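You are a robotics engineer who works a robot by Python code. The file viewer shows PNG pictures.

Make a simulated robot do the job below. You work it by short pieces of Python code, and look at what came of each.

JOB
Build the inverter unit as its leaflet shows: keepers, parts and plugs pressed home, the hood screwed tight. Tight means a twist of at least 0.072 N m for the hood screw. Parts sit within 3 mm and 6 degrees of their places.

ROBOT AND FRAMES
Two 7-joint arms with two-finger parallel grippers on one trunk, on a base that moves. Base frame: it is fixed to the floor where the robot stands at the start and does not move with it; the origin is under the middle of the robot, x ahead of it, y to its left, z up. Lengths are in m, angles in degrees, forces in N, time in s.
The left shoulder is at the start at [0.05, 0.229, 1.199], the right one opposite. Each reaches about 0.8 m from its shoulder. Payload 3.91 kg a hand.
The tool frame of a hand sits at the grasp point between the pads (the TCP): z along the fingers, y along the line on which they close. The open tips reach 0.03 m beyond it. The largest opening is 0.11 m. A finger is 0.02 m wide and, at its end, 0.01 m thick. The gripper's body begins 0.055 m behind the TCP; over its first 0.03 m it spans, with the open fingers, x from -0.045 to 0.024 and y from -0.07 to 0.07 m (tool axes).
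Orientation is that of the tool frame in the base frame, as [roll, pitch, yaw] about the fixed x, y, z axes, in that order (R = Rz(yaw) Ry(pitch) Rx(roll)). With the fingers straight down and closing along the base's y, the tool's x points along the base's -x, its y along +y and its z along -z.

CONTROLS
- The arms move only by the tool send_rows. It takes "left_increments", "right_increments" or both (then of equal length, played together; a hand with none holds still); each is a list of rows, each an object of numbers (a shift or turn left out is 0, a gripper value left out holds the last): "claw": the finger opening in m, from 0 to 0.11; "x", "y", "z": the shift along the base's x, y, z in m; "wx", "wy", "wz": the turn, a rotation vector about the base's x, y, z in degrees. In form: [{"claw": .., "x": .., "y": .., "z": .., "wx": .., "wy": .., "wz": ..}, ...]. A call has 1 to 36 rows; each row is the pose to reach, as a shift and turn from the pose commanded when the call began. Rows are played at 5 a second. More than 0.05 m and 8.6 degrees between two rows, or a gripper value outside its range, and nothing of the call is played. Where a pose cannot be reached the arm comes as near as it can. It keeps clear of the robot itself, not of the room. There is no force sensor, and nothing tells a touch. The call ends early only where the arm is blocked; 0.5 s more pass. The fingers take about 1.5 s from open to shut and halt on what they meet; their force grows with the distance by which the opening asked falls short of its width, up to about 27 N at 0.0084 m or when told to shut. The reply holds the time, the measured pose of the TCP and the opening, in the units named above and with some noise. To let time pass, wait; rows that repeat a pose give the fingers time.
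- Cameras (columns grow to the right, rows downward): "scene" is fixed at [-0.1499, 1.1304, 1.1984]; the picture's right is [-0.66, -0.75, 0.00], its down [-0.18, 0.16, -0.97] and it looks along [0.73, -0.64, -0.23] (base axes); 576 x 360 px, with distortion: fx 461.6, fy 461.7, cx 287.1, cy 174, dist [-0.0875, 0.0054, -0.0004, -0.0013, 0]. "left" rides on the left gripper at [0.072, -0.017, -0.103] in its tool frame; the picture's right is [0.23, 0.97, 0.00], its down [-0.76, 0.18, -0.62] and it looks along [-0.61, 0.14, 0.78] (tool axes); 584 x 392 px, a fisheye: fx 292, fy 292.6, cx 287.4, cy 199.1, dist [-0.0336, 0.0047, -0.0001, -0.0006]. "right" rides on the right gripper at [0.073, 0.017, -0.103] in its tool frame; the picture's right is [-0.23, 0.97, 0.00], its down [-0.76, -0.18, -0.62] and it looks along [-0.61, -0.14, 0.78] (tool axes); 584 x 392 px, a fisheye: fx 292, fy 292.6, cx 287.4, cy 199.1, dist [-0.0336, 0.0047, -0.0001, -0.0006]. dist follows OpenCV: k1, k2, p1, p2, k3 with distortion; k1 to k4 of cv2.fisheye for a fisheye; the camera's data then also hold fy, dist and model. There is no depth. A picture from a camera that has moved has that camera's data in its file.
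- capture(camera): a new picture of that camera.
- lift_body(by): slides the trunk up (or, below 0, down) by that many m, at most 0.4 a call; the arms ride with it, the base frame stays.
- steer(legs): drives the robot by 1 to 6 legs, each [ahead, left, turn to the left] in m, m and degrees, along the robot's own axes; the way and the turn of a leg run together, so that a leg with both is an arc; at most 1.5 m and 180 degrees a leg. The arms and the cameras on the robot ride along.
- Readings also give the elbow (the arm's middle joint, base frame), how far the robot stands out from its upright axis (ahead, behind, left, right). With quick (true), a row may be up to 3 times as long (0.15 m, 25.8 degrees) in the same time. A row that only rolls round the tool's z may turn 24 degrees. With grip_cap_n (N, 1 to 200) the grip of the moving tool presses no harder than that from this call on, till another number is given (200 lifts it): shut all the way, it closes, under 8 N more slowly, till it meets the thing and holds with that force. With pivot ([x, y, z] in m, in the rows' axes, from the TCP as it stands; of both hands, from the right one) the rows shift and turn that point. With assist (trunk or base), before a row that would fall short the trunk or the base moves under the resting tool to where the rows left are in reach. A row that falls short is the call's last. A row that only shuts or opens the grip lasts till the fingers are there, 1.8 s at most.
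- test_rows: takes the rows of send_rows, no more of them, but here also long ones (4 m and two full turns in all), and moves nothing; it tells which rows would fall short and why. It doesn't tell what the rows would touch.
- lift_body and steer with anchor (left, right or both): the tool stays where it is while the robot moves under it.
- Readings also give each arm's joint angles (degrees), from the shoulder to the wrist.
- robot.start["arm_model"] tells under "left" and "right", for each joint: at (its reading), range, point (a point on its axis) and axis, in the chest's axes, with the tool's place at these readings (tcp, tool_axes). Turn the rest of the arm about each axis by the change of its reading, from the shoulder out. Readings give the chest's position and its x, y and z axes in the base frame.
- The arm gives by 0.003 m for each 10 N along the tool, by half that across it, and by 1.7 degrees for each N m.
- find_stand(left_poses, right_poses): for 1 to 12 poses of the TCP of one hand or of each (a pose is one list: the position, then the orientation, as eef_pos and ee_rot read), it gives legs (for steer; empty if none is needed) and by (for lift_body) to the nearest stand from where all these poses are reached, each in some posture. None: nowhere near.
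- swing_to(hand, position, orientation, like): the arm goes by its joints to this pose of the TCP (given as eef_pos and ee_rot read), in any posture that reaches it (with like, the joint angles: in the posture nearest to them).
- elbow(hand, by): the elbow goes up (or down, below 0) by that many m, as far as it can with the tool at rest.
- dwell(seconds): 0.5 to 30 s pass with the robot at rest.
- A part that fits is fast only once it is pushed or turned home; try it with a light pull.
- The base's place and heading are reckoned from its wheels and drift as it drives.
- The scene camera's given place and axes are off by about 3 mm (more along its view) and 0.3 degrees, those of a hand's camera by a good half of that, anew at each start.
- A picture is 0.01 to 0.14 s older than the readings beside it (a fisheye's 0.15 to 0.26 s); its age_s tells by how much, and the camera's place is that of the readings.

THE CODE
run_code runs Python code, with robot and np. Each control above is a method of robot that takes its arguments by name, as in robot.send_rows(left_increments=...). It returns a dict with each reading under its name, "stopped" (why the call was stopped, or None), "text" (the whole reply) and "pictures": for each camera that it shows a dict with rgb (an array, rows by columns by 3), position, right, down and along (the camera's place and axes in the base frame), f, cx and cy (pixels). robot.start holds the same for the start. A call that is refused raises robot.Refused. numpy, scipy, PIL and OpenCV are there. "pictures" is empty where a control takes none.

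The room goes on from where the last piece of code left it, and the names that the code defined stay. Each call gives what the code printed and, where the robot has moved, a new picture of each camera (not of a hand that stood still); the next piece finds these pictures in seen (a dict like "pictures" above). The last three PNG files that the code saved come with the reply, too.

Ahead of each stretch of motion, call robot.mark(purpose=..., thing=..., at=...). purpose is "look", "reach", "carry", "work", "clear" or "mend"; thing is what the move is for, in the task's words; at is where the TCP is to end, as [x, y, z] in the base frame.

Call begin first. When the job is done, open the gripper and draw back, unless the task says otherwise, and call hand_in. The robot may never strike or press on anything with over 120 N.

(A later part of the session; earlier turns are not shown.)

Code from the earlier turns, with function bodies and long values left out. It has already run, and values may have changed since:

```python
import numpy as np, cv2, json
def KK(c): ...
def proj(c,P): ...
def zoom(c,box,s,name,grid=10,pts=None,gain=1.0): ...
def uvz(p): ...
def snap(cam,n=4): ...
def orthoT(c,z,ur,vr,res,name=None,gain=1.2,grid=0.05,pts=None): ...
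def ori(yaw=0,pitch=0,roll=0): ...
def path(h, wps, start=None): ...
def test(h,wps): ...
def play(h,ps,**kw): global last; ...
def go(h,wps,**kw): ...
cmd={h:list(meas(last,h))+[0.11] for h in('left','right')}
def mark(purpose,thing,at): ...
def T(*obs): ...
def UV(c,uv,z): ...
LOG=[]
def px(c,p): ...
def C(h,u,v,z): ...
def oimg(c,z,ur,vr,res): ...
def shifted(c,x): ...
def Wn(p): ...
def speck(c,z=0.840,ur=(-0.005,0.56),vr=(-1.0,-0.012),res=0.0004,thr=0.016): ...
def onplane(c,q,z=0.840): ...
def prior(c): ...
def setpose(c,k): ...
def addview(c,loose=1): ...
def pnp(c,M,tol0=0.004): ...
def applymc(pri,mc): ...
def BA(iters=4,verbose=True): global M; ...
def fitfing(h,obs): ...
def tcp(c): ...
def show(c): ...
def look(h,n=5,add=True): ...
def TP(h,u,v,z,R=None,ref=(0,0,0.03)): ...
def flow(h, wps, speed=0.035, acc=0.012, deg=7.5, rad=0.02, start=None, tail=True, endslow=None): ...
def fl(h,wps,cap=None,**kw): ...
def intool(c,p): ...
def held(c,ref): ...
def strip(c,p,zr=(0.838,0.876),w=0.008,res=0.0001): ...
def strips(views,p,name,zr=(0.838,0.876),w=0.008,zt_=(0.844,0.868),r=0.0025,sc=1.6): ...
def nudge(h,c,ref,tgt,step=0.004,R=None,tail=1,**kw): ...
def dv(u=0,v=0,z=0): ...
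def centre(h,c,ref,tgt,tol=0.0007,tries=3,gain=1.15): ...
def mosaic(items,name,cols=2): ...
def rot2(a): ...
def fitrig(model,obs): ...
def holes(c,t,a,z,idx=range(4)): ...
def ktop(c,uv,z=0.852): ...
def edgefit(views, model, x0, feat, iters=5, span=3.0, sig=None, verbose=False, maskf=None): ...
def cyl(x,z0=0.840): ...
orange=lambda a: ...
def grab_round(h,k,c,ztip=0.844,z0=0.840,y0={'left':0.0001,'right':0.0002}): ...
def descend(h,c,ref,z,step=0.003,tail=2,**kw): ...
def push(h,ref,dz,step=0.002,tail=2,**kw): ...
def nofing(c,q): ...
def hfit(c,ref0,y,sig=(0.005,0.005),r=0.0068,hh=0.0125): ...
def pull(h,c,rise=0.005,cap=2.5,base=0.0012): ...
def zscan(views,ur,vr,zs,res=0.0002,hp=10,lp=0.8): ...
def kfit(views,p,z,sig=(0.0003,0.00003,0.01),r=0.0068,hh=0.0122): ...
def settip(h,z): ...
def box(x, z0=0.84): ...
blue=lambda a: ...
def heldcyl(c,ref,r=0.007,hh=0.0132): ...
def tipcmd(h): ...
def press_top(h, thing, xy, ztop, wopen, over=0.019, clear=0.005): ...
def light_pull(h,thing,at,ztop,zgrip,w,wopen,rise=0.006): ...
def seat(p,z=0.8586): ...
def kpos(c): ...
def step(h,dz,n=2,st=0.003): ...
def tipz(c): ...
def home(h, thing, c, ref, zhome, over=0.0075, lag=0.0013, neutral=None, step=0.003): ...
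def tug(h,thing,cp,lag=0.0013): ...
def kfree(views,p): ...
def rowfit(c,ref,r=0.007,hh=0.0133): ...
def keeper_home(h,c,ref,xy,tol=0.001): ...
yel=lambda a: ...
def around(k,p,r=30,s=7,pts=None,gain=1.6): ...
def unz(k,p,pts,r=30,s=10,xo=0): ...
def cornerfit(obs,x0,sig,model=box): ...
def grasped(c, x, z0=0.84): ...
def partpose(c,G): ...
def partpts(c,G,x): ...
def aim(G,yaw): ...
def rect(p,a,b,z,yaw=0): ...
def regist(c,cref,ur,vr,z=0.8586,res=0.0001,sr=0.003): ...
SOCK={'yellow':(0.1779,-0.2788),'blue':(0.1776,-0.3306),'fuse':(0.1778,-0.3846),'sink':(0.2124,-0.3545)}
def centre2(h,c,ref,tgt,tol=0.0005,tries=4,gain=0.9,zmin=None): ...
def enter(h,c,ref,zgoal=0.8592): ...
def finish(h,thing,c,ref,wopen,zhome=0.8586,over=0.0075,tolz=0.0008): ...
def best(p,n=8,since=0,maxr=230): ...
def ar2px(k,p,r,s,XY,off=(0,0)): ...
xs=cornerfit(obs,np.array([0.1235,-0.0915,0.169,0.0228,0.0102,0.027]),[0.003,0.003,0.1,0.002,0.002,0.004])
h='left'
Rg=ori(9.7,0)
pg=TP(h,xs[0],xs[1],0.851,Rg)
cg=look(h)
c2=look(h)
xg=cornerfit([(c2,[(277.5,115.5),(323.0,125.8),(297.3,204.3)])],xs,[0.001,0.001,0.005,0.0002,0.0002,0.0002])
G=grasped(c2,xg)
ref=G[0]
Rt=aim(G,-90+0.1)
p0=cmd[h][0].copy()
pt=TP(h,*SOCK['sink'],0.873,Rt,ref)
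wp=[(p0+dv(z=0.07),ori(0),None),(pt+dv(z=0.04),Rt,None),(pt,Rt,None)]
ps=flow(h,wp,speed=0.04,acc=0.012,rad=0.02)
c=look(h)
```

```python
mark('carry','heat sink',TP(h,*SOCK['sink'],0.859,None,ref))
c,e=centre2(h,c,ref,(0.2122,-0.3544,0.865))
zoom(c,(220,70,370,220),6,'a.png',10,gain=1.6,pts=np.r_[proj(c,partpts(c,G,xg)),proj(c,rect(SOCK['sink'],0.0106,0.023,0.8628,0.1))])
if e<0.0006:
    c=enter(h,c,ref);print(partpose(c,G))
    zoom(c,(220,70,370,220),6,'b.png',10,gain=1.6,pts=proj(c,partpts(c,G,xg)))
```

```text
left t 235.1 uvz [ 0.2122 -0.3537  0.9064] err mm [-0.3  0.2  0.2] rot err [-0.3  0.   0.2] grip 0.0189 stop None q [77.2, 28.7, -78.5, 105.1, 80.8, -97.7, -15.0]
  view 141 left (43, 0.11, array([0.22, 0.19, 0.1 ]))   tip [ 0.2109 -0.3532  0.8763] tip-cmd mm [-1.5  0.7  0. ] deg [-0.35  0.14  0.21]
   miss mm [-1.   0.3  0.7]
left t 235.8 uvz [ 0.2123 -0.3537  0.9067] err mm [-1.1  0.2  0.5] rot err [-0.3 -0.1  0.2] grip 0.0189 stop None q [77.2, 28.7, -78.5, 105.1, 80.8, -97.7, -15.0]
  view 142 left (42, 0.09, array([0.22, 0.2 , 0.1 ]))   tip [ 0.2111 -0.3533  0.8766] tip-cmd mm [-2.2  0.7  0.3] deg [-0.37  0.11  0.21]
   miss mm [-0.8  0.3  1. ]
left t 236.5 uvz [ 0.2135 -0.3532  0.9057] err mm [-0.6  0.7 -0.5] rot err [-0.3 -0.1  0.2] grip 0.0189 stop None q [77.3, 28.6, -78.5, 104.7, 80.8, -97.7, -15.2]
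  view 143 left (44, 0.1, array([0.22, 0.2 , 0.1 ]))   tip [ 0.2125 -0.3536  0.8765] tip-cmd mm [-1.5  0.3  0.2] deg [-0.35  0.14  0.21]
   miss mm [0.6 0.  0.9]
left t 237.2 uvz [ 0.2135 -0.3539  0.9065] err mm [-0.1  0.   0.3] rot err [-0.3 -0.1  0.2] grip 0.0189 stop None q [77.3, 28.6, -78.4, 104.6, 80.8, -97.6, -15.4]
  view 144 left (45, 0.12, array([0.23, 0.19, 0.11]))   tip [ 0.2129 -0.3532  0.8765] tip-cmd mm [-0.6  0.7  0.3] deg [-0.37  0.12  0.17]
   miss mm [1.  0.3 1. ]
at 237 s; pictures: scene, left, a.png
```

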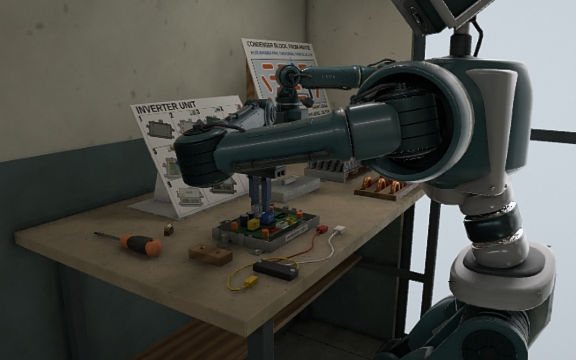

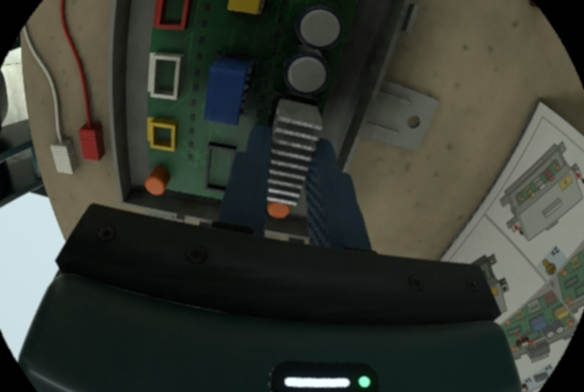

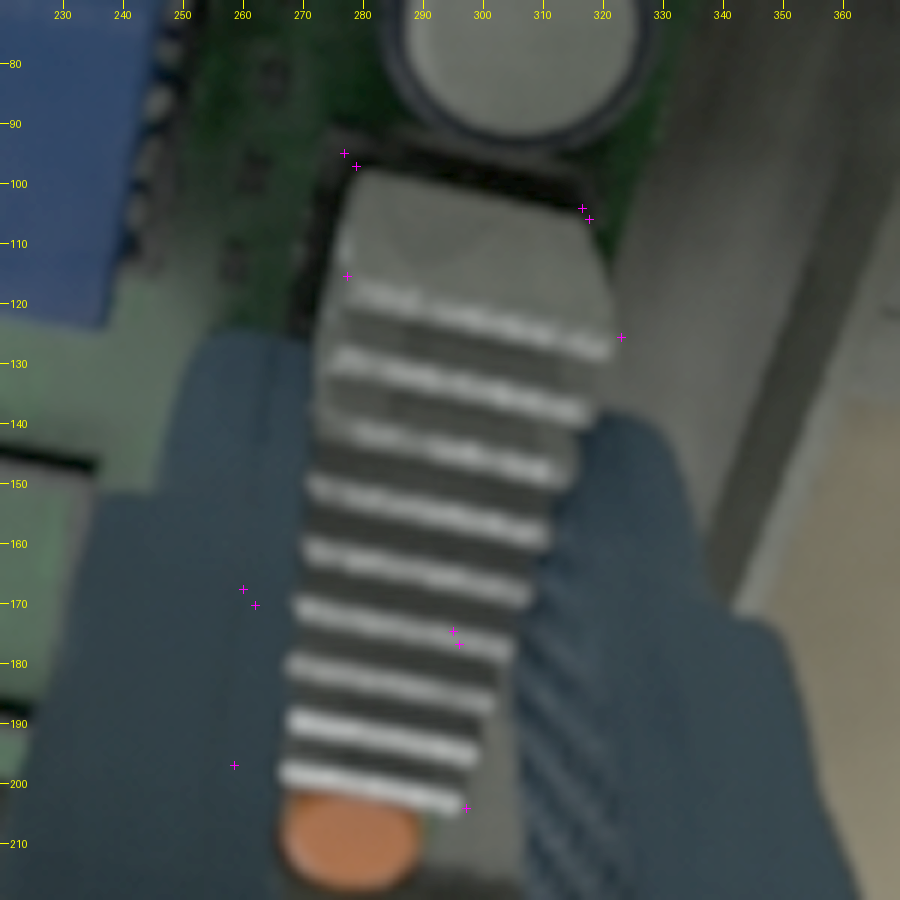

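```python
dz=held(c,ref)[2]-0.8595
ps=path(h,[(cmd[h][0]+dv(-0.0003,-0.0001,-0.002),None,None,0.002),(cmd[h][0]+dv(-0.0003,-0.0001,-dz),None,None,0.002)]);play(h,ps+[ps[-1]]*2);c=look(h);print(partpose(c,G))
zoom(c,(220,70,370,220),6,'b.png',10,gain=1.6,pts=proj(c,partpts(c,G,xg)))
```

```text
left t 238.9 uvz [ 0.21   -0.3537  0.8992] err mm [-3.3  0.3 -0.5] rot err [-0.1 -0.   0.2] grip 0.0189 stop None q [76.6, 28.5, -79.1, 104.8, 79.8, -97.2, -15.1]
  view 145 left (38, 0.08, array([0.22, 0.18, 0.1 ]))   tip [ 0.2117 -0.3539  0.869 ] tip-cmd mm [-1.5  0.1 -0.7] deg [-0.1   0.03  0.18]
(array([ 0.212 , -0.3547,  0.8585]), array([-1.000e-01, -5.000e-02, -8.972e+01]))
at 239 s; pictures: scene, left, b.png
```

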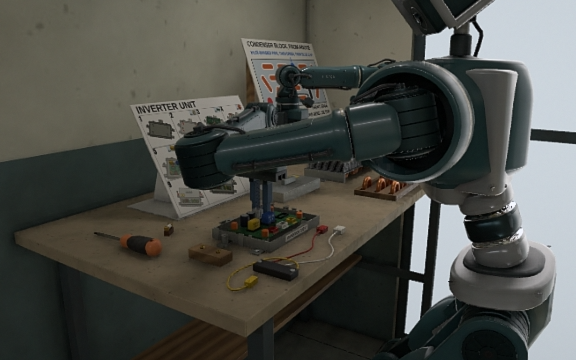

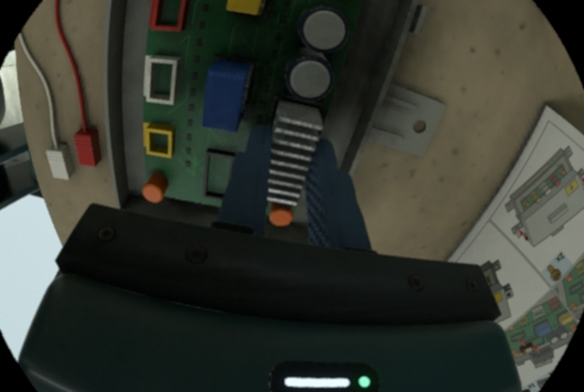

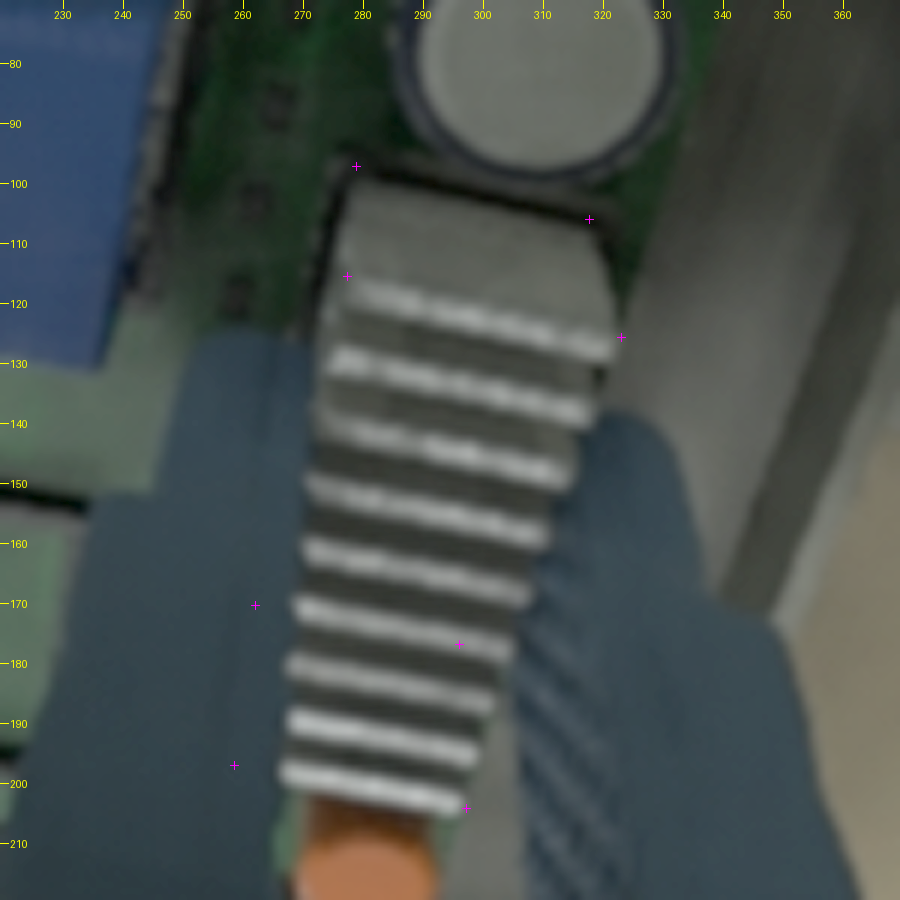

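```python
cp=home(h,'heat sink',c,ref,0.8580,over=0.0075);print(partpose(cp,G))
zoom(cp,(220,70,370,220),6,'a.png',10,gain=1.6,pts=proj(cp,partpts(cp,G,xg)))
ct,r=tug(h,'heat sink',cp);print(partpose(ct,G))
zoom(ct,(220,70,370,220),6,'b.png',10,gain=1.6,pts=proj(ct,partpts(ct,G,xg)))
```

```text
left t 240.0 uvz [ 0.2102 -0.3537  0.899 ] err mm [-3.1  0.3  7.3] rot err [ 0.1 -0.1  0.1] grip 0.0189 stop None q [76.5, 28.4, -79.0, 104.6, 79.6, -97.2, -15.3]
  view 146 left (37, 0.08, array([0.22, 0.18, 0.1 ]))   tip [ 0.2119 -0.3539  0.8688] tip-cmd mm [-1.3  0.1  7. ] deg [-0.08 -0.1   0.14]
   pressed: part bottom [ 0.2122 -0.3547  0.8582]
(array([ 0.2122, -0.3547,  0.8582]), array([ 2.000e-02, -1.400e-01, -8.976e+01]))
left t 241.3 uvz [ 0.2098 -0.3532  0.8992] err mm [-3.5  0.8 -1.2] rot err [-0.1 -0.1  0.2] grip 0.0189 stop None q [76.5, 28.6, -79.0, 105.0, 79.7, -97.2, -15.0]
  view 147 left (43, 0.11, array([0.22, 0.18, 0.1 ]))   tip [ 0.2114 -0.3534  0.869 ] tip-cmd mm [-1.8  0.6 -1.3] deg [-0.13 -0.12  0.18]
   tug: hand rose mm 0.27
(array([ 0.2117, -0.3542,  0.8585]), array([-1.000e-02, -1.900e-01, -8.972e+01]))
at 241 s; pictures: scene, a.png, b.png
```

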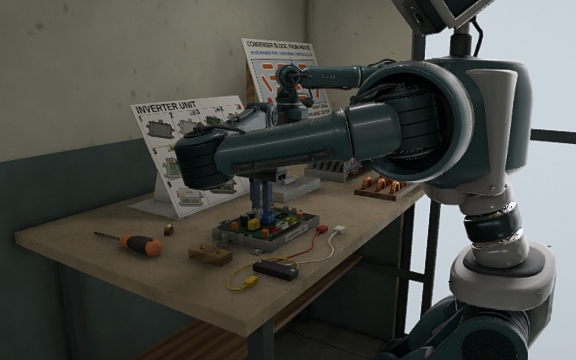

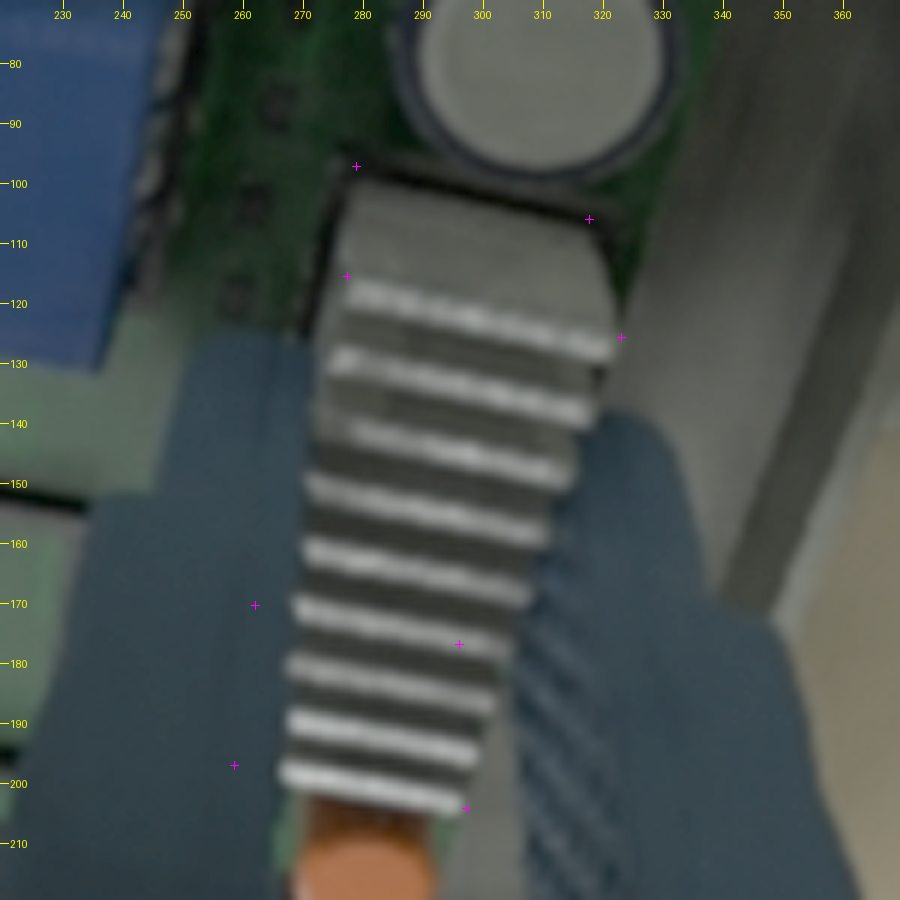

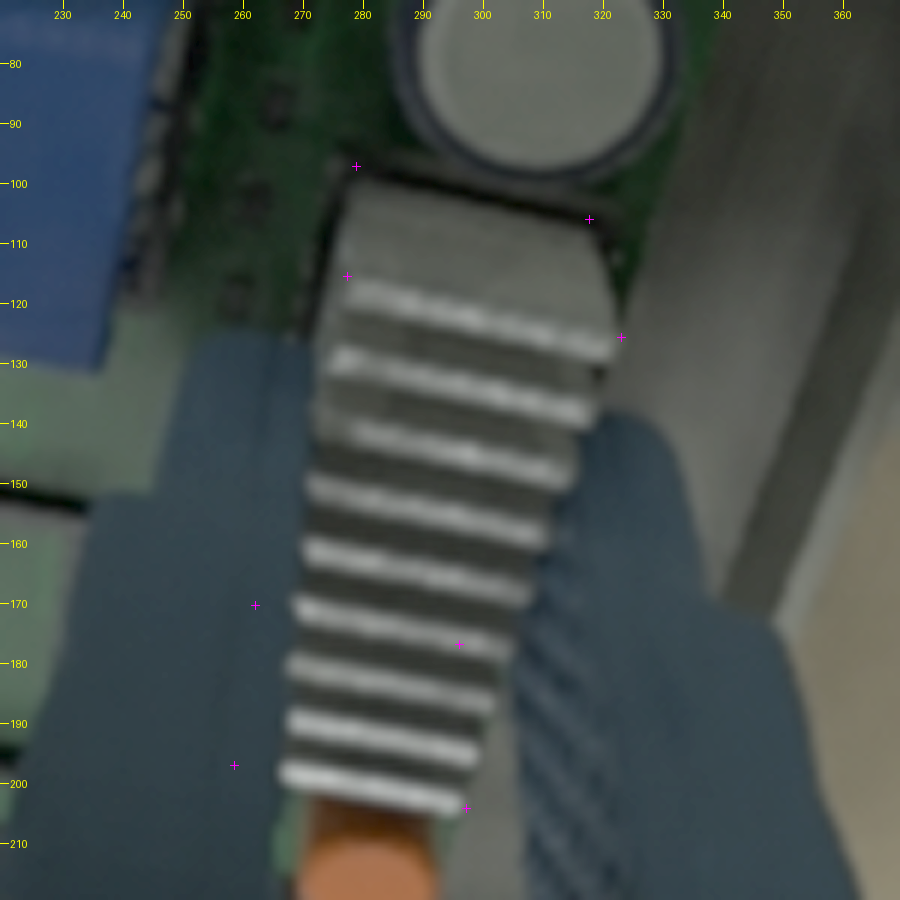

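```python
mark('clear','heat sink',cmd[h][0])
go(h,[(None,None,0.028)]);cr=look(h);print('   sprang mm',round((tipz(cr)-tipz(ct))*1000,2))
zoom(cr,(220,70,370,220),6,'c.png',10,gain=1.6,pts=proj(cr,partpts(ct,G,xg)))
for b in best((0.35,-0.195,0.85),14): print(b,uvz(LOG[b[1]]['position']))
```

```text
left t 241.9 uvz [ 0.2115 -0.3523  0.8981] err mm [-1.8  1.7 -2.3] rot err [-0.1 -0.1 -0.2] grip 0.0278 stop None q [76.5, 28.7, -79.0, 104.9, 79.7, -97.2, -15.7]
  view 148 left (43, 0.09, array([0.21, 0.18, 0.1 ]))   tip [ 0.212  -0.3528  0.869 ] tip-cmd mm [-1.2  1.2 -1.4] deg [-0.1  -0.14 -0.17]
   sprang mm -0.06
(np.float64(0.169), 26, 'left', array([400., 196.])) [ 0.2707 -0.2792  0.9733]
(np.float64(0.193), 25, 'left', array([390., 170.])) [ 0.2701 -0.2817  1.0024]
(np.float64(0.206), 107, 'left', array([516., 102.])) [ 0.2004 -0.1941  0.992 ]
(np.float64(0.206), 108, 'left', array([517., 102.])) [ 0.201  -0.1941  0.9921]
(np.float64(0.206), 109, 'left', array([516.,  99.])) [ 0.2017 -0.1953  0.9932]
(np.float64(0.212), 106, 'left', array([509.,  96.])) [ 0.2011 -0.1944  1.0013]
(np.float64(0.213), 105, 'left', array([507.,  97.])) [ 0.2012 -0.193   1.002 ]
(np.float64(0.216), 104, 'left', array([507.,  94.])) [ 0.1997 -0.1948  1.0049]
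(np.float64(0.271), 79, 'left', array([566., 138.])) [ 0.1199 -0.1952  0.9927]
(np.float64(0.272), 77, 'left', array([562., 141.])) [ 0.1196 -0.1923  0.9944]
(np.float64(0.272), 86, 'left', array([564., 136.])) [ 0.1203 -0.1953  0.9957]
(np.float64(0.272), 89, 'left', array([564., 136.])) [ 0.1201 -0.1957  0.9957]
(np.float64(0.272), 90, 'left', array([564., 136.])) [ 0.1202 -0.1955  0.9956]
(np.float64(0.272), 91, 'left', array([564., 136.])) [ 0.1201 -0.1956  0.9956]
at 242 s; pictures: scene, left, c.png
```

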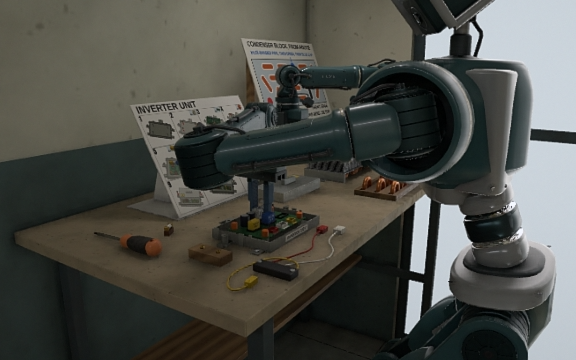

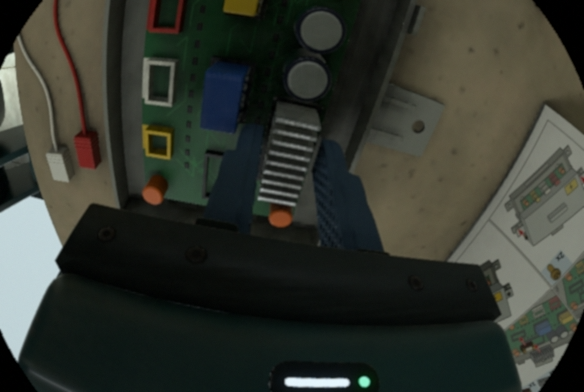

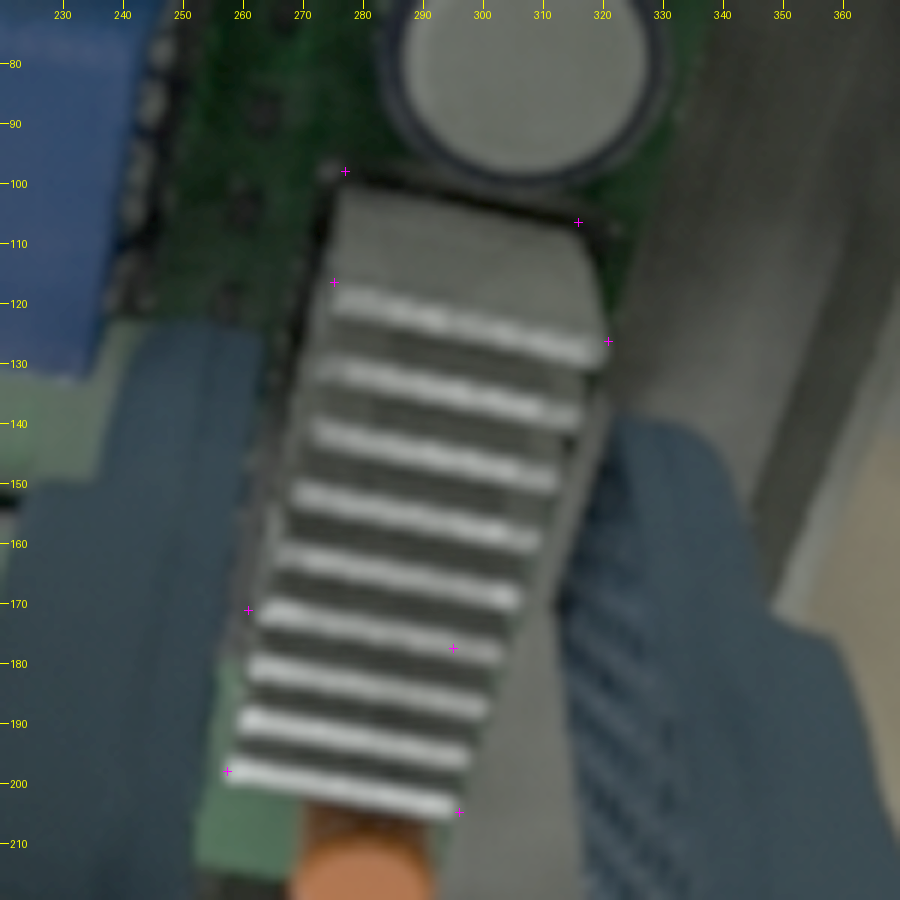

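```python
mark('work','heat sink',cmd[h][0]+dv(z=0.0008))
go(h,[(None,None,0.0),(cmd[h][0]+dv(z=0.0008),None,None),(None,None,None),(None,None,None)])
ct2=look(h);print(partpose(ct2,G),'rose',round((tipz(ct2)-tipz(cr))*1000,2))
zoom(ct2,(220,70,370,220),6,'b.png',10,gain=1.6,pts=proj(ct2,partpts(ct,G,xg)))
if tipz(ct2)-tipz(cr)<0.0003:
    mark('clear','heat sink',cmd[h][0])
    go(h,[(None,None,0.028)]);cr2=look(h);print('   sprang mm',round((tipz(cr2)-tipz(ct2))*1000,2))
    zoom(cr2,(220,70,370,220),6,'c.png',10,gain=1.6,pts=proj(cr2,partpts(ct,G,xg)))
```

```text
left t 243.1 uvz [ 0.2121 -0.3532  0.8995] err mm [-1.2  0.8 -1.7] rot err [-0.1 -0.1 -0.2] grip 0.0189 stop None q [76.5, 28.7, -78.9, 105.1, 79.7, -97.2, -15.5]
  view 149 left (43, 0.1, array([0.22, 0.18, 0.1 ]))   tip [ 0.2113 -0.3532  0.8695] tip-cmd mm [-1.9  0.8 -1.7] deg [-0.11 -0.15 -0.26]
(array([ 0.2116, -0.354 ,  0.8589]), array([ 3.000e-02, -2.000e-01, -9.016e+01])) rose 0.48
at 243 s; pictures: scene, left, b.png
```

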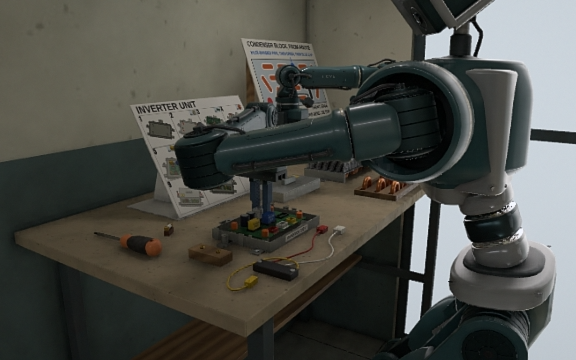

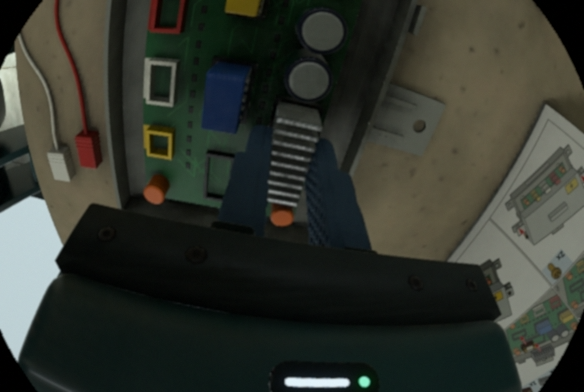

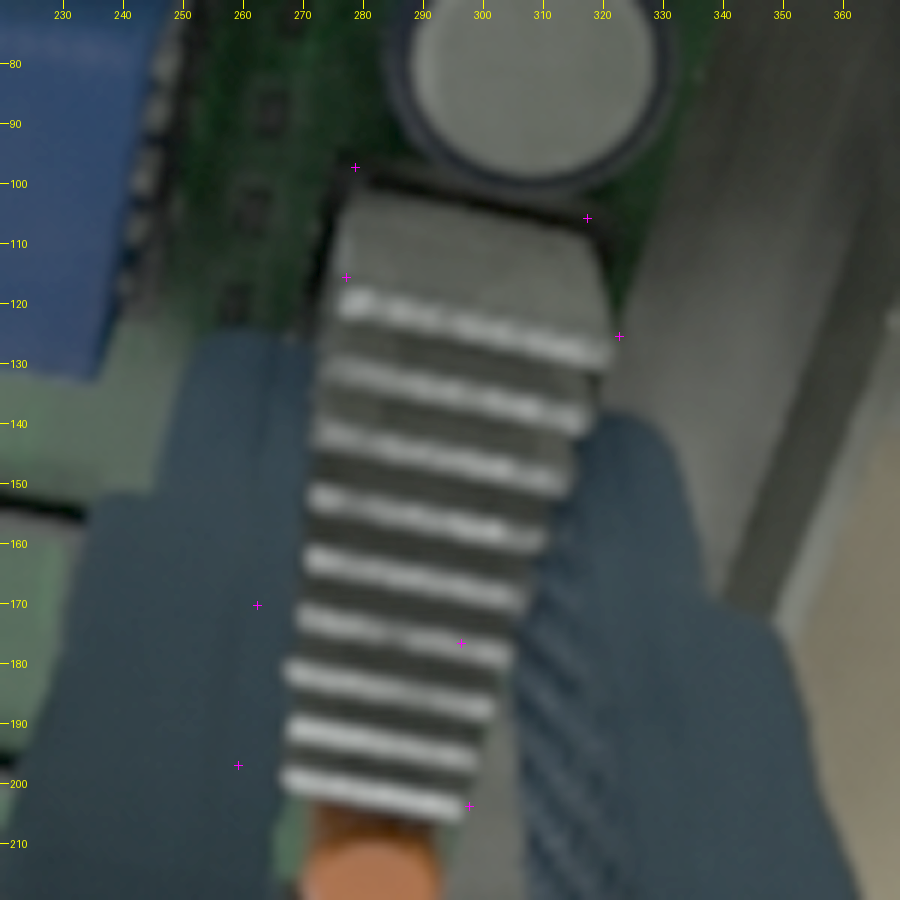

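```python
def patchshift(c1,c2,z,ur,vr,res=0.0001):
    a=[cv2.GaussianBlur(np.array(orthoT(k,z,ur,vr,res,grid=0,gain=1.0)).astype(np.float32).mean(2),(0,0),2) for k in(c1,c2)]
    w=np.eye(2,3,dtype=np.float32)
    try: cc,w=cv2.findTransformECC(a[0],a[1],w,cv2.MOTION_TRANSLATION,(3,200,1e-7),None,1)
    except Exception as e: return None
    return np.round([-w[1,2]*res*1000,-w[0,2]*res*1000,cc],2)
PT={'cap':(0.883,(0.200,0.222),(-0.324,-0.302)),'sink near':(0.8835,(0.204,0.220),(-0.345,-0.3325)),'sink far':(0.8835,(0.207,0.218),(-0.376,-0.362)),'keeper':(0.872,(0.208,0.228),(-0.409,-0.399)),'white hdr':(0.866,(0.130,0.153),(-0.345,-0.316)),'tab':(0.842,(0.27,0.30),(-0.345,-0.315))}
for a,b in [(145,146),(146,147),(147,148),(148,149),(146,149)]:
    print(a,b,{n:tuple(float(x) for x in patchshift(LOG[a],LOG[b],*p)[:2].round(2)) for n,p in PT.items()})
mosaic([orthoT(LOG[i],0.8835,(0.19,0.235),(-0.41,-0.30),0.00016,grid=0.01,gain=1.5) for i in (146,147,148,149)],'a.png',2)
```

```text
145 146 {'cap': (0.16, -0.06), 'sink near': (0.19, -0.0), 'sink far': (-0.17, 0.06), 'keeper': (-0.11, 0.04), 'white hdr': (0.15, -0.04), 'tab': (-0.03, 0.06)}
146 147 {'cap': (-0.55, 0.51), 'sink near': (-0.51, 0.44), 'sink far': (-0.39, 0.36), 'keeper': (0.16, 0.08), 'white hdr': (-0.58, 0.43), 'tab': (-0.02, 0.03)}
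147 148 {'cap': (0.04, 0.03), 'sink near': (0.31, -0.04), 'sink far': (-2.15, -0.05), 'keeper': (-0.07, -0.12), 'white hdr': (0.07, -0.04), 'tab': (-0.09, -0.03)}
148 149 {'cap': (-0.08, -0.61), 'sink near': (-0.84, -0.69), 'sink far': (0.01, -0.77), 'keeper': (-0.03, 0.01), 'white hdr': (-0.18, -0.47), 'tab': (0.11, -0.04)}
146 149 {'cap': (-0.59, -0.06), 'sink near': (-0.38, -0.28), 'sink far': (4.34, -0.42), 'keeper': (0.05, -0.01), 'white hdr': (-0.69, -0.08), 'tab': (0.0, -0.06)}
at 243 s; pictures: a.png
```

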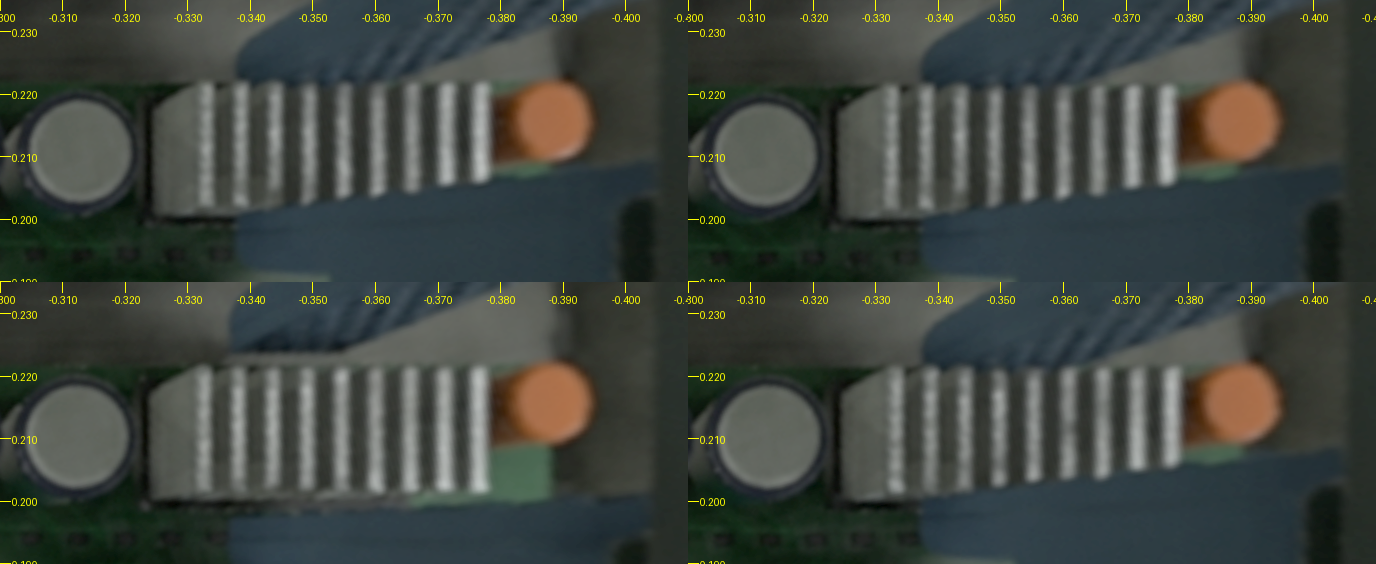

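```python
mark('clear','heat sink',cmd[h][0])
go(h,[(None,None,0.028)]);cr2=look(h,8);print('   sprang mm',round((tipz(cr2)-tipz(ct2))*1000,2))
n2=len(LOG)-1
for a,b in [(149,n2),(148,n2)]:
    print(a,b,{n:tuple(float(x) for x in patchshift(LOG[a],LOG[b],*p)[:2].round(2)) for n,p in PT.items()})
```

```text
left t 243.7 uvz [ 0.2119 -0.3532  0.8999] err mm [-1.4  0.8 -1.3] rot err [-0.1 -0.2 -0.3] grip 0.0279 stop None q [76.6, 28.7, -78.8, 105.1, 79.8, -97.3, -15.5]
  view 150 left (43, 0.1, array([0.22, 0.18, 0.1 ]))   tip [ 0.2114 -0.3533  0.8705] tip-cmd mm [-1.8  0.7 -0.7] deg [-0.17 -0.21 -0.26]
   sprang mm 0.99
149 150 {'cap': (0.01, 0.11), 'sink near': (0.3, 0.18), 'sink far': (1.43, 0.31), 'keeper': (0.19, -0.0), 'white hdr': (0.13, 0.13), 'tab': (0.01, 0.03)}
148 150 {'cap': (-0.07, -0.49), 'sink near': (-0.13, -0.51), 'sink far': (0.76, -0.47), 'keeper': (0.12, 0.01), 'white hdr': (-0.05, -0.34), 'tab': (0.13, -0.01)}
at 244 s; pictures: scene, left
```

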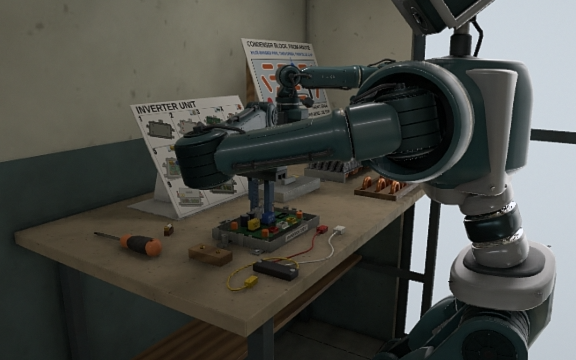

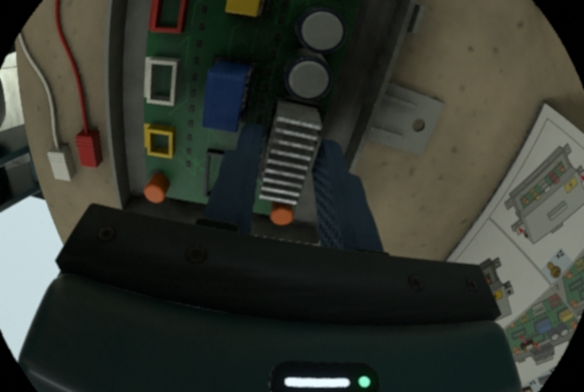

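```python
pf=(0.35,-0.195,0.85)
mosaic([around(LOG[i],pf,40,6,gain=1.5) for i in (26,25,107,104,79,91)],'a.png',3)
s=snap('scene',6);q=px(s,pf);zoom(s,np.r_[q-20,q+20],14,'b.png',5,gain=1.6)
```

```text
at 244 s; pictures: a.png, b.png
```

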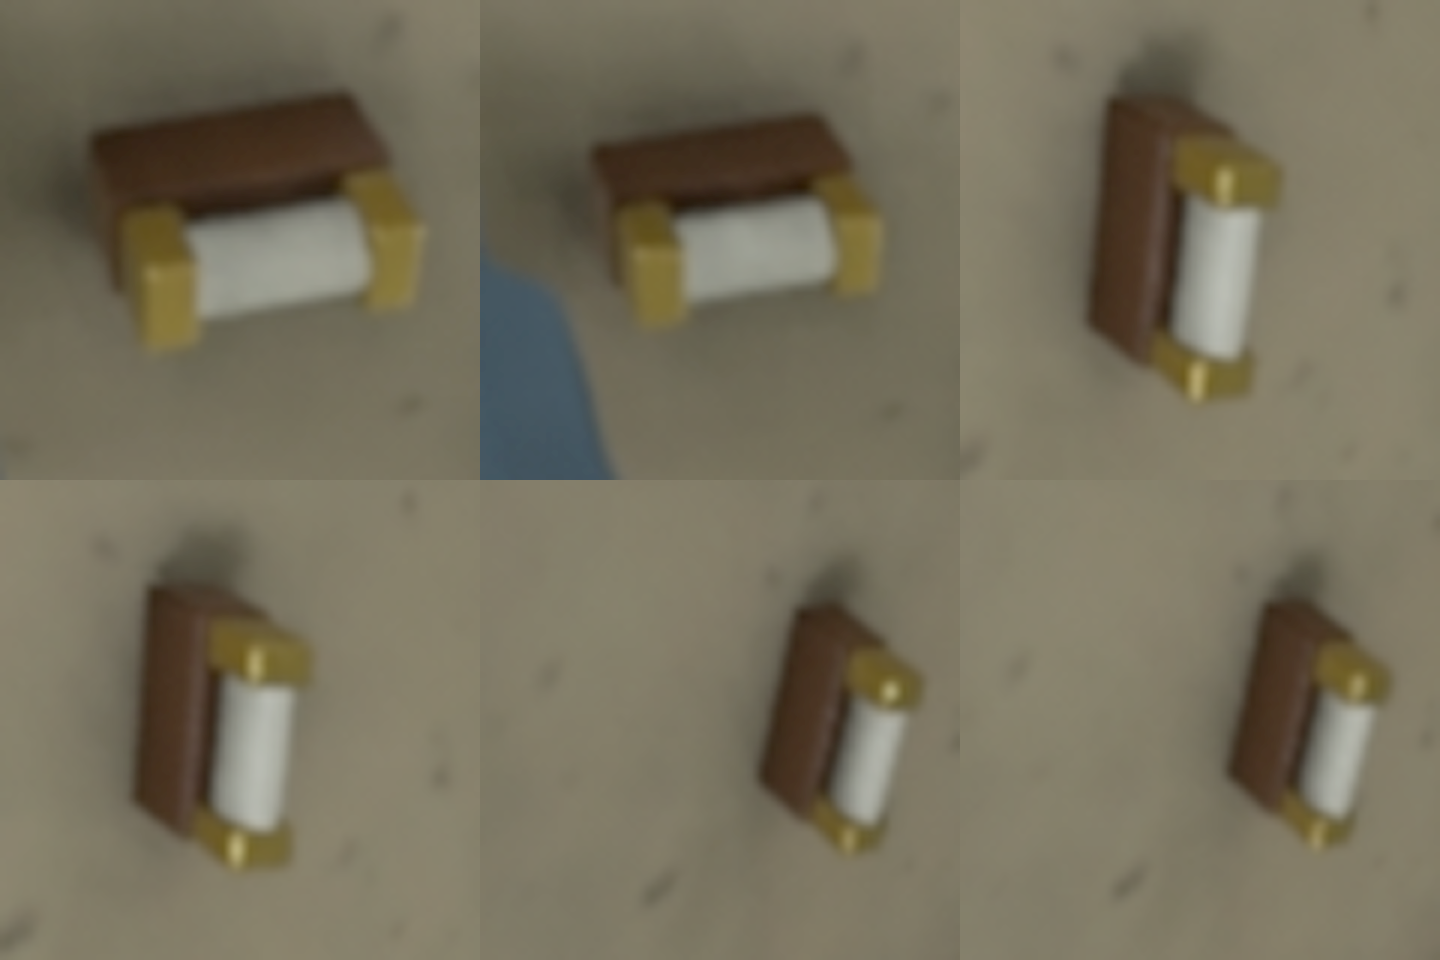

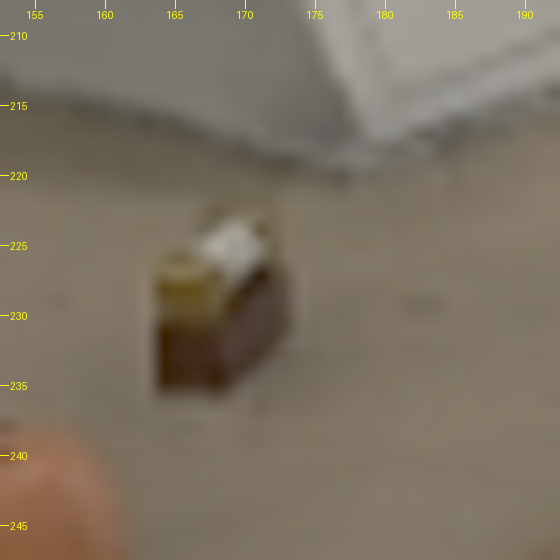

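```python
def fusem(x): return np.r_[box(x[:6]),box([x[0],x[1],x[2],x[6],x[7],x[8]])[1::2]]
obs=[(LOG[26],ar2px(LOG[26],pf,40,6,[(90,133),(350,91),(392,163),(112,292),(141,265),(424,224),(146,351),(416,305)])),
     (LOG[107],ar2px(LOG[107],pf,40,6,[(1108,97),(1088,322),(1176,97),(1147,366),(1235,132),(1283,168),(1251,393),(1195,403)],(960,0))),
     (LOG[25],ar2px(LOG[25],pf,40,6,[(588,147),(820,112),(856,172),(632,248),(884,213),(636,328),(877,290)],(480,0)))]
a=T((LOG[26],obs[0][1][0]),(LOG[25],obs[2][1][0]),(LOG[107],obs[1][1][0]));b=T((LOG[26],obs[0][1][1]),(LOG[25],obs[2][1][1]),(LOG[107],obs[1][1][1]));print(a,b)
d=b[0]-a[0];yaw0=np.arctan2(-d[0],d[1]);cc=(a[0]+b[0])[:2]/2+0.0055*np.array([np.cos(yaw0),np.sin(yaw0)])
xf=cornerfit(obs,[cc[0],cc[1],yaw0,0.0055,np.hypot(d[0],d[1])/2,0.012,0.0048,0.013,0.021],[0.003,0.003,0.1,0.002,0.002,0.003,0.002,0.002,0.003],model=fusem)
mosaic([around(LOG[i],pf,40,6,gain=1.5,pts=proj(LOG[i],fusem(xf))) for i in (26,25,107)],'a.png',3)
mosaic([orthoT(LOG[i],0.8628,(0.163,0.193),(-0.405,-0.365),0.0001,grid=0.005,gain=1.8,pts=[uvz(p) for p in rect(SOCK['fuse'],xf[3],xf[4],0.8628,0.1)]) for i in (130,133,136,120,145,150)],'b.png',3)
```

```text
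(array([ 0.3737, -0.1869,  0.7933]), array([-0.2, -0.9,  2.1,  4.8, -4.7,  1. ])) (array([ 0.322 , -0.2059,  0.8692]), array([ 0.7,  1.1, -2.4, -4.2,  3.7, -0.7]))
[ 0.352  -0.1922  1.804   0.0076  0.015  -0.0082  0.0174  0.0083  0.006 ] 103.4 7.64
at 244 s; pictures: a.png, b.png
```

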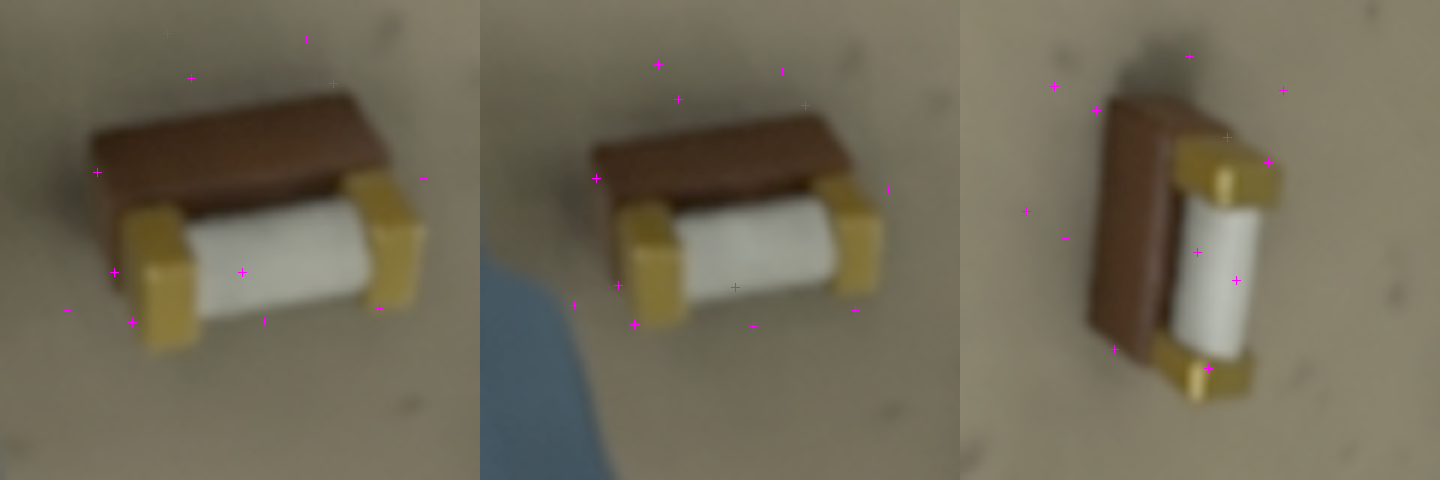

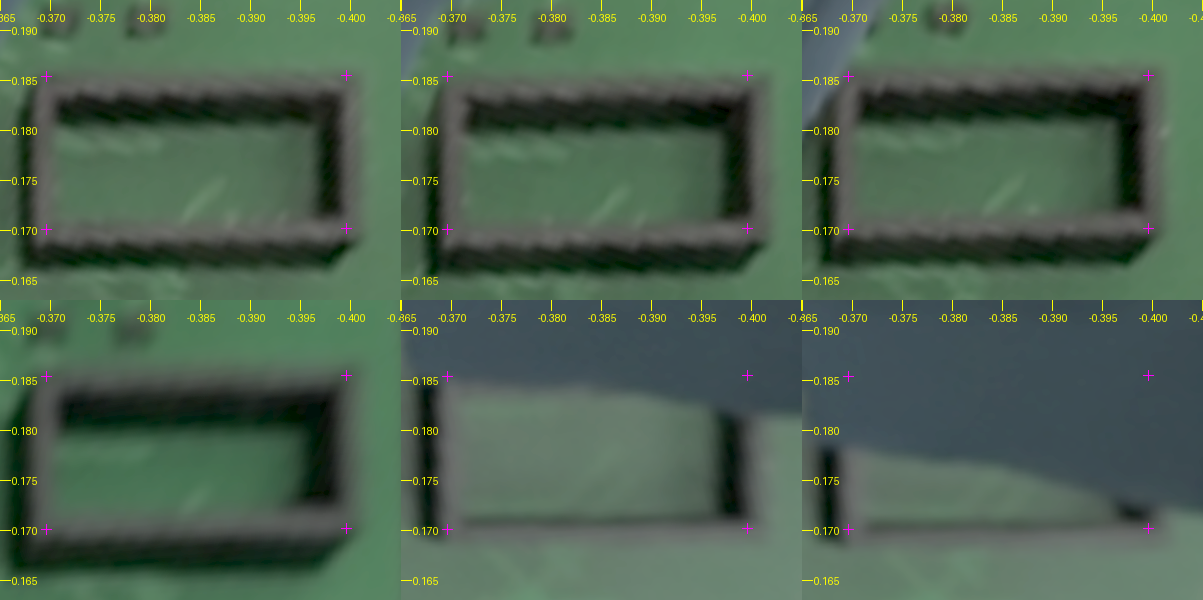

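```python
a=UV(LOG[26],obs[0][1][0],0.84);b=UV(LOG[26],obs[0][1][1],0.84);print(a,b,UV(LOG[107],obs[1][1][1],0.84),UV(LOG[107],obs[1][1][0],0.84))
d=b-a;yaw0=np.arctan2(-d[0],d[1]);cc=(a+b)[:2]/2+0.0058*np.array([np.cos(yaw0),np.sin(yaw0)])
xf=cornerfit(obs,[cc[0],cc[1],yaw0,0.0058,np.hypot(d[0],d[1])/2,0.012,0.0048,0.013,0.021],[0.003,0.003,0.1,0.002,0.002,0.003,0.002,0.002,0.003],model=fusem)
mosaic([around(LOG[i],pf,40,6,gain=1.5,pts=proj(LOG[i],fusem(xf))) for i in (26,25,107)],'a.png',3)
```

```text
[ 0.3475 -0.2105  0.84  ] [ 0.3359 -0.1861  0.84  ] [ 0.3479 -0.2105  0.84  ] [ 0.3364 -0.1862  0.84  ]
[ 0.3465 -0.1962  0.4337  0.0051  0.0136  0.0117  0.0049  0.0134  0.0203] 24.8 1.06
at 244 s; pictures: a.png
```

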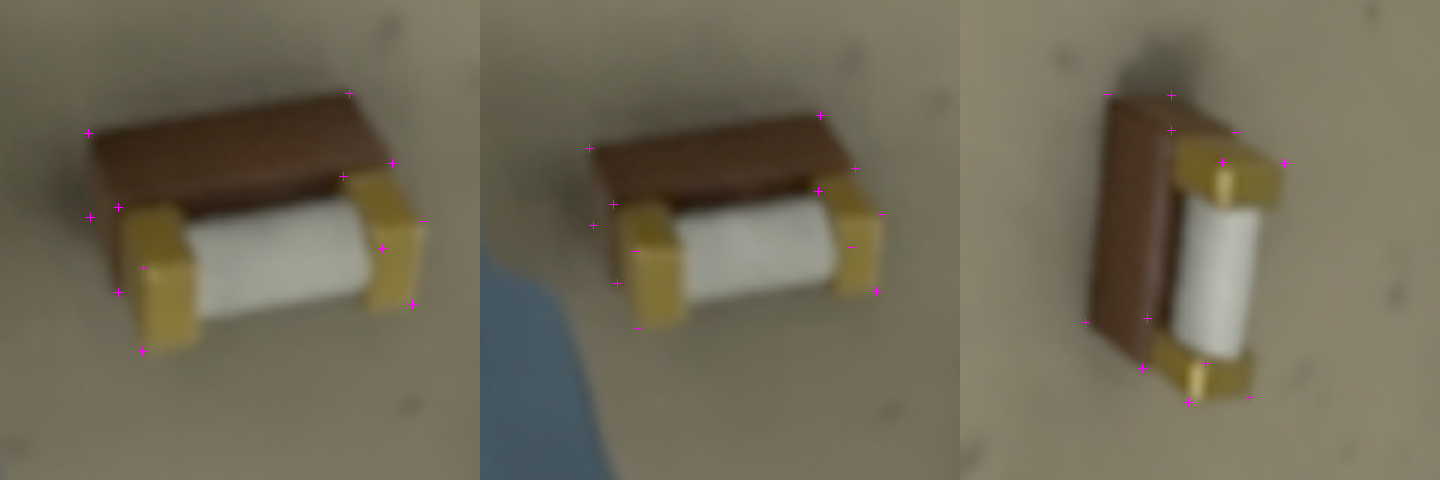

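```python
h='left'
Rg=ori(24.8,0);pg=TP(h,xf[0],xf[1],0.8478,Rg)
p0=cmd[h][0].copy()
mark('clear','heat sink',p0+dv(z=0.05))
wp=[(p0+dv(z=0.05),None,None),(pg+dv(z=0.07),Rg,0.042),(pg,Rg,0.042)]
test(h,wp)
ps=flow(h,wp,speed=0.04,acc=0.012,rad=0.018)
k=next(i for i,p in enumerate(ps) if p[0][2]>p0[2]+0.04)+1
print(k,len(ps))
# one flowing move; the mark for the reach is set ahead of it
mark('reach','fuse',pg)
play(h,ps+[ps[-1]])
cg=look(h)
zoom(cg,(220,70,370,220),6,'a.png',10,gain=1.4,pts=proj(cg,fusem(xf)))
```

```text
every row is in reach
3 24
left t 248.8 uvz [ 0.3459 -0.1976  0.877 ] err mm [-1.6 -0.6 -0.8] rot err [-0.1 -0.1 -0.2] grip 0.0421 stop None q [74.1, 36.1, -73.2, 74.5, 75.7, -93.4, 60.9]
  view 151 left (42, 0.14, array([0.17, 0.12, 0.09]))   tip [ 0.3457 -0.1973  0.8468] tip-cmd mm [-1.7 -0.4 -1. ] deg [-0.06 -0.07 -0.11]
at 249 s; pictures: scene, left, a.png
```

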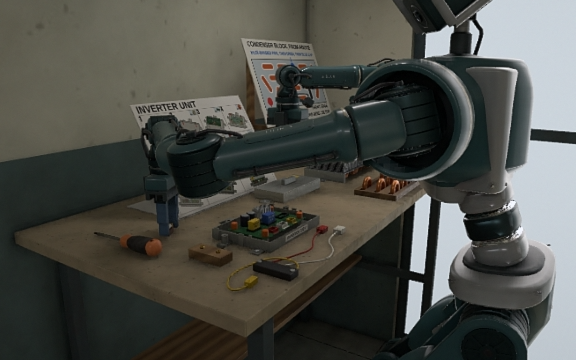

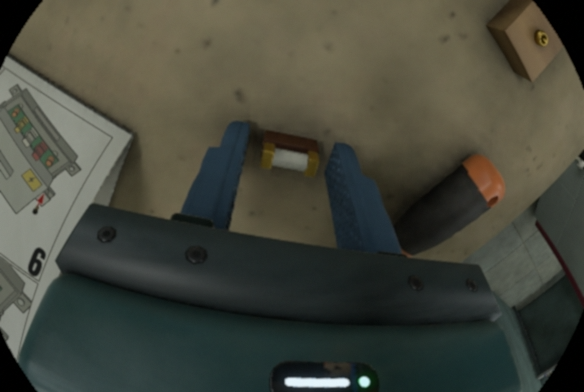

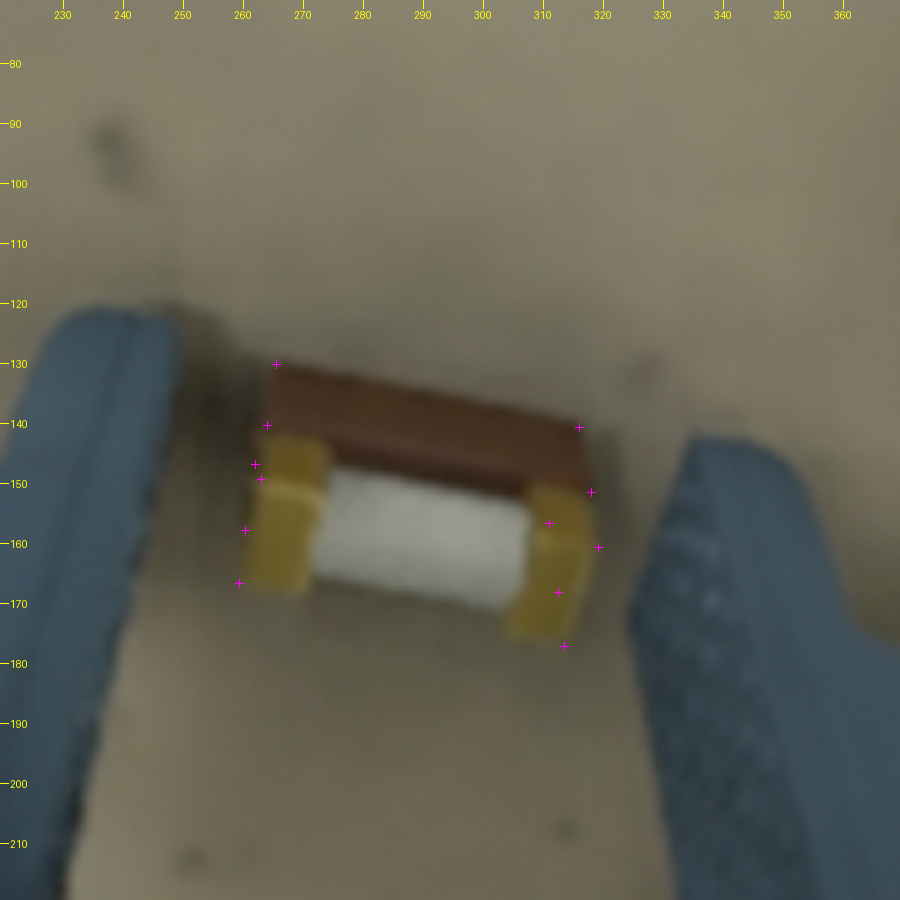

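```python
go(h,[(cmd[h][0]+dv(0.0005,0.0009,0.001),None,0.035),(None,None,0.0),(None,None,None)])
c2=look(h)
zoom(c2,(245,110,340,195),10,'a.png',5,gain=1.4,pts=proj(c2,fusem(xf)))
```

```text
left t 249.9 uvz [ 0.3463 -0.196   0.8784] err mm [-1.7  0.1 -0.4] rot err [-0.  -0.1 -0.2] grip 0.0269 stop None q [74.3, 36.1, -73.1, 74.4, 75.8, -93.6, 60.8]
  view 152 left (38, 0.11, array([0.19, 0.13, 0.1 ]))   tip [ 0.3463 -0.1966  0.8491] tip-cmd mm [-1.6 -0.5  0.3] deg [-0.09 -0.12 -0.11]
at 250 s; pictures: scene, left, a.png
```

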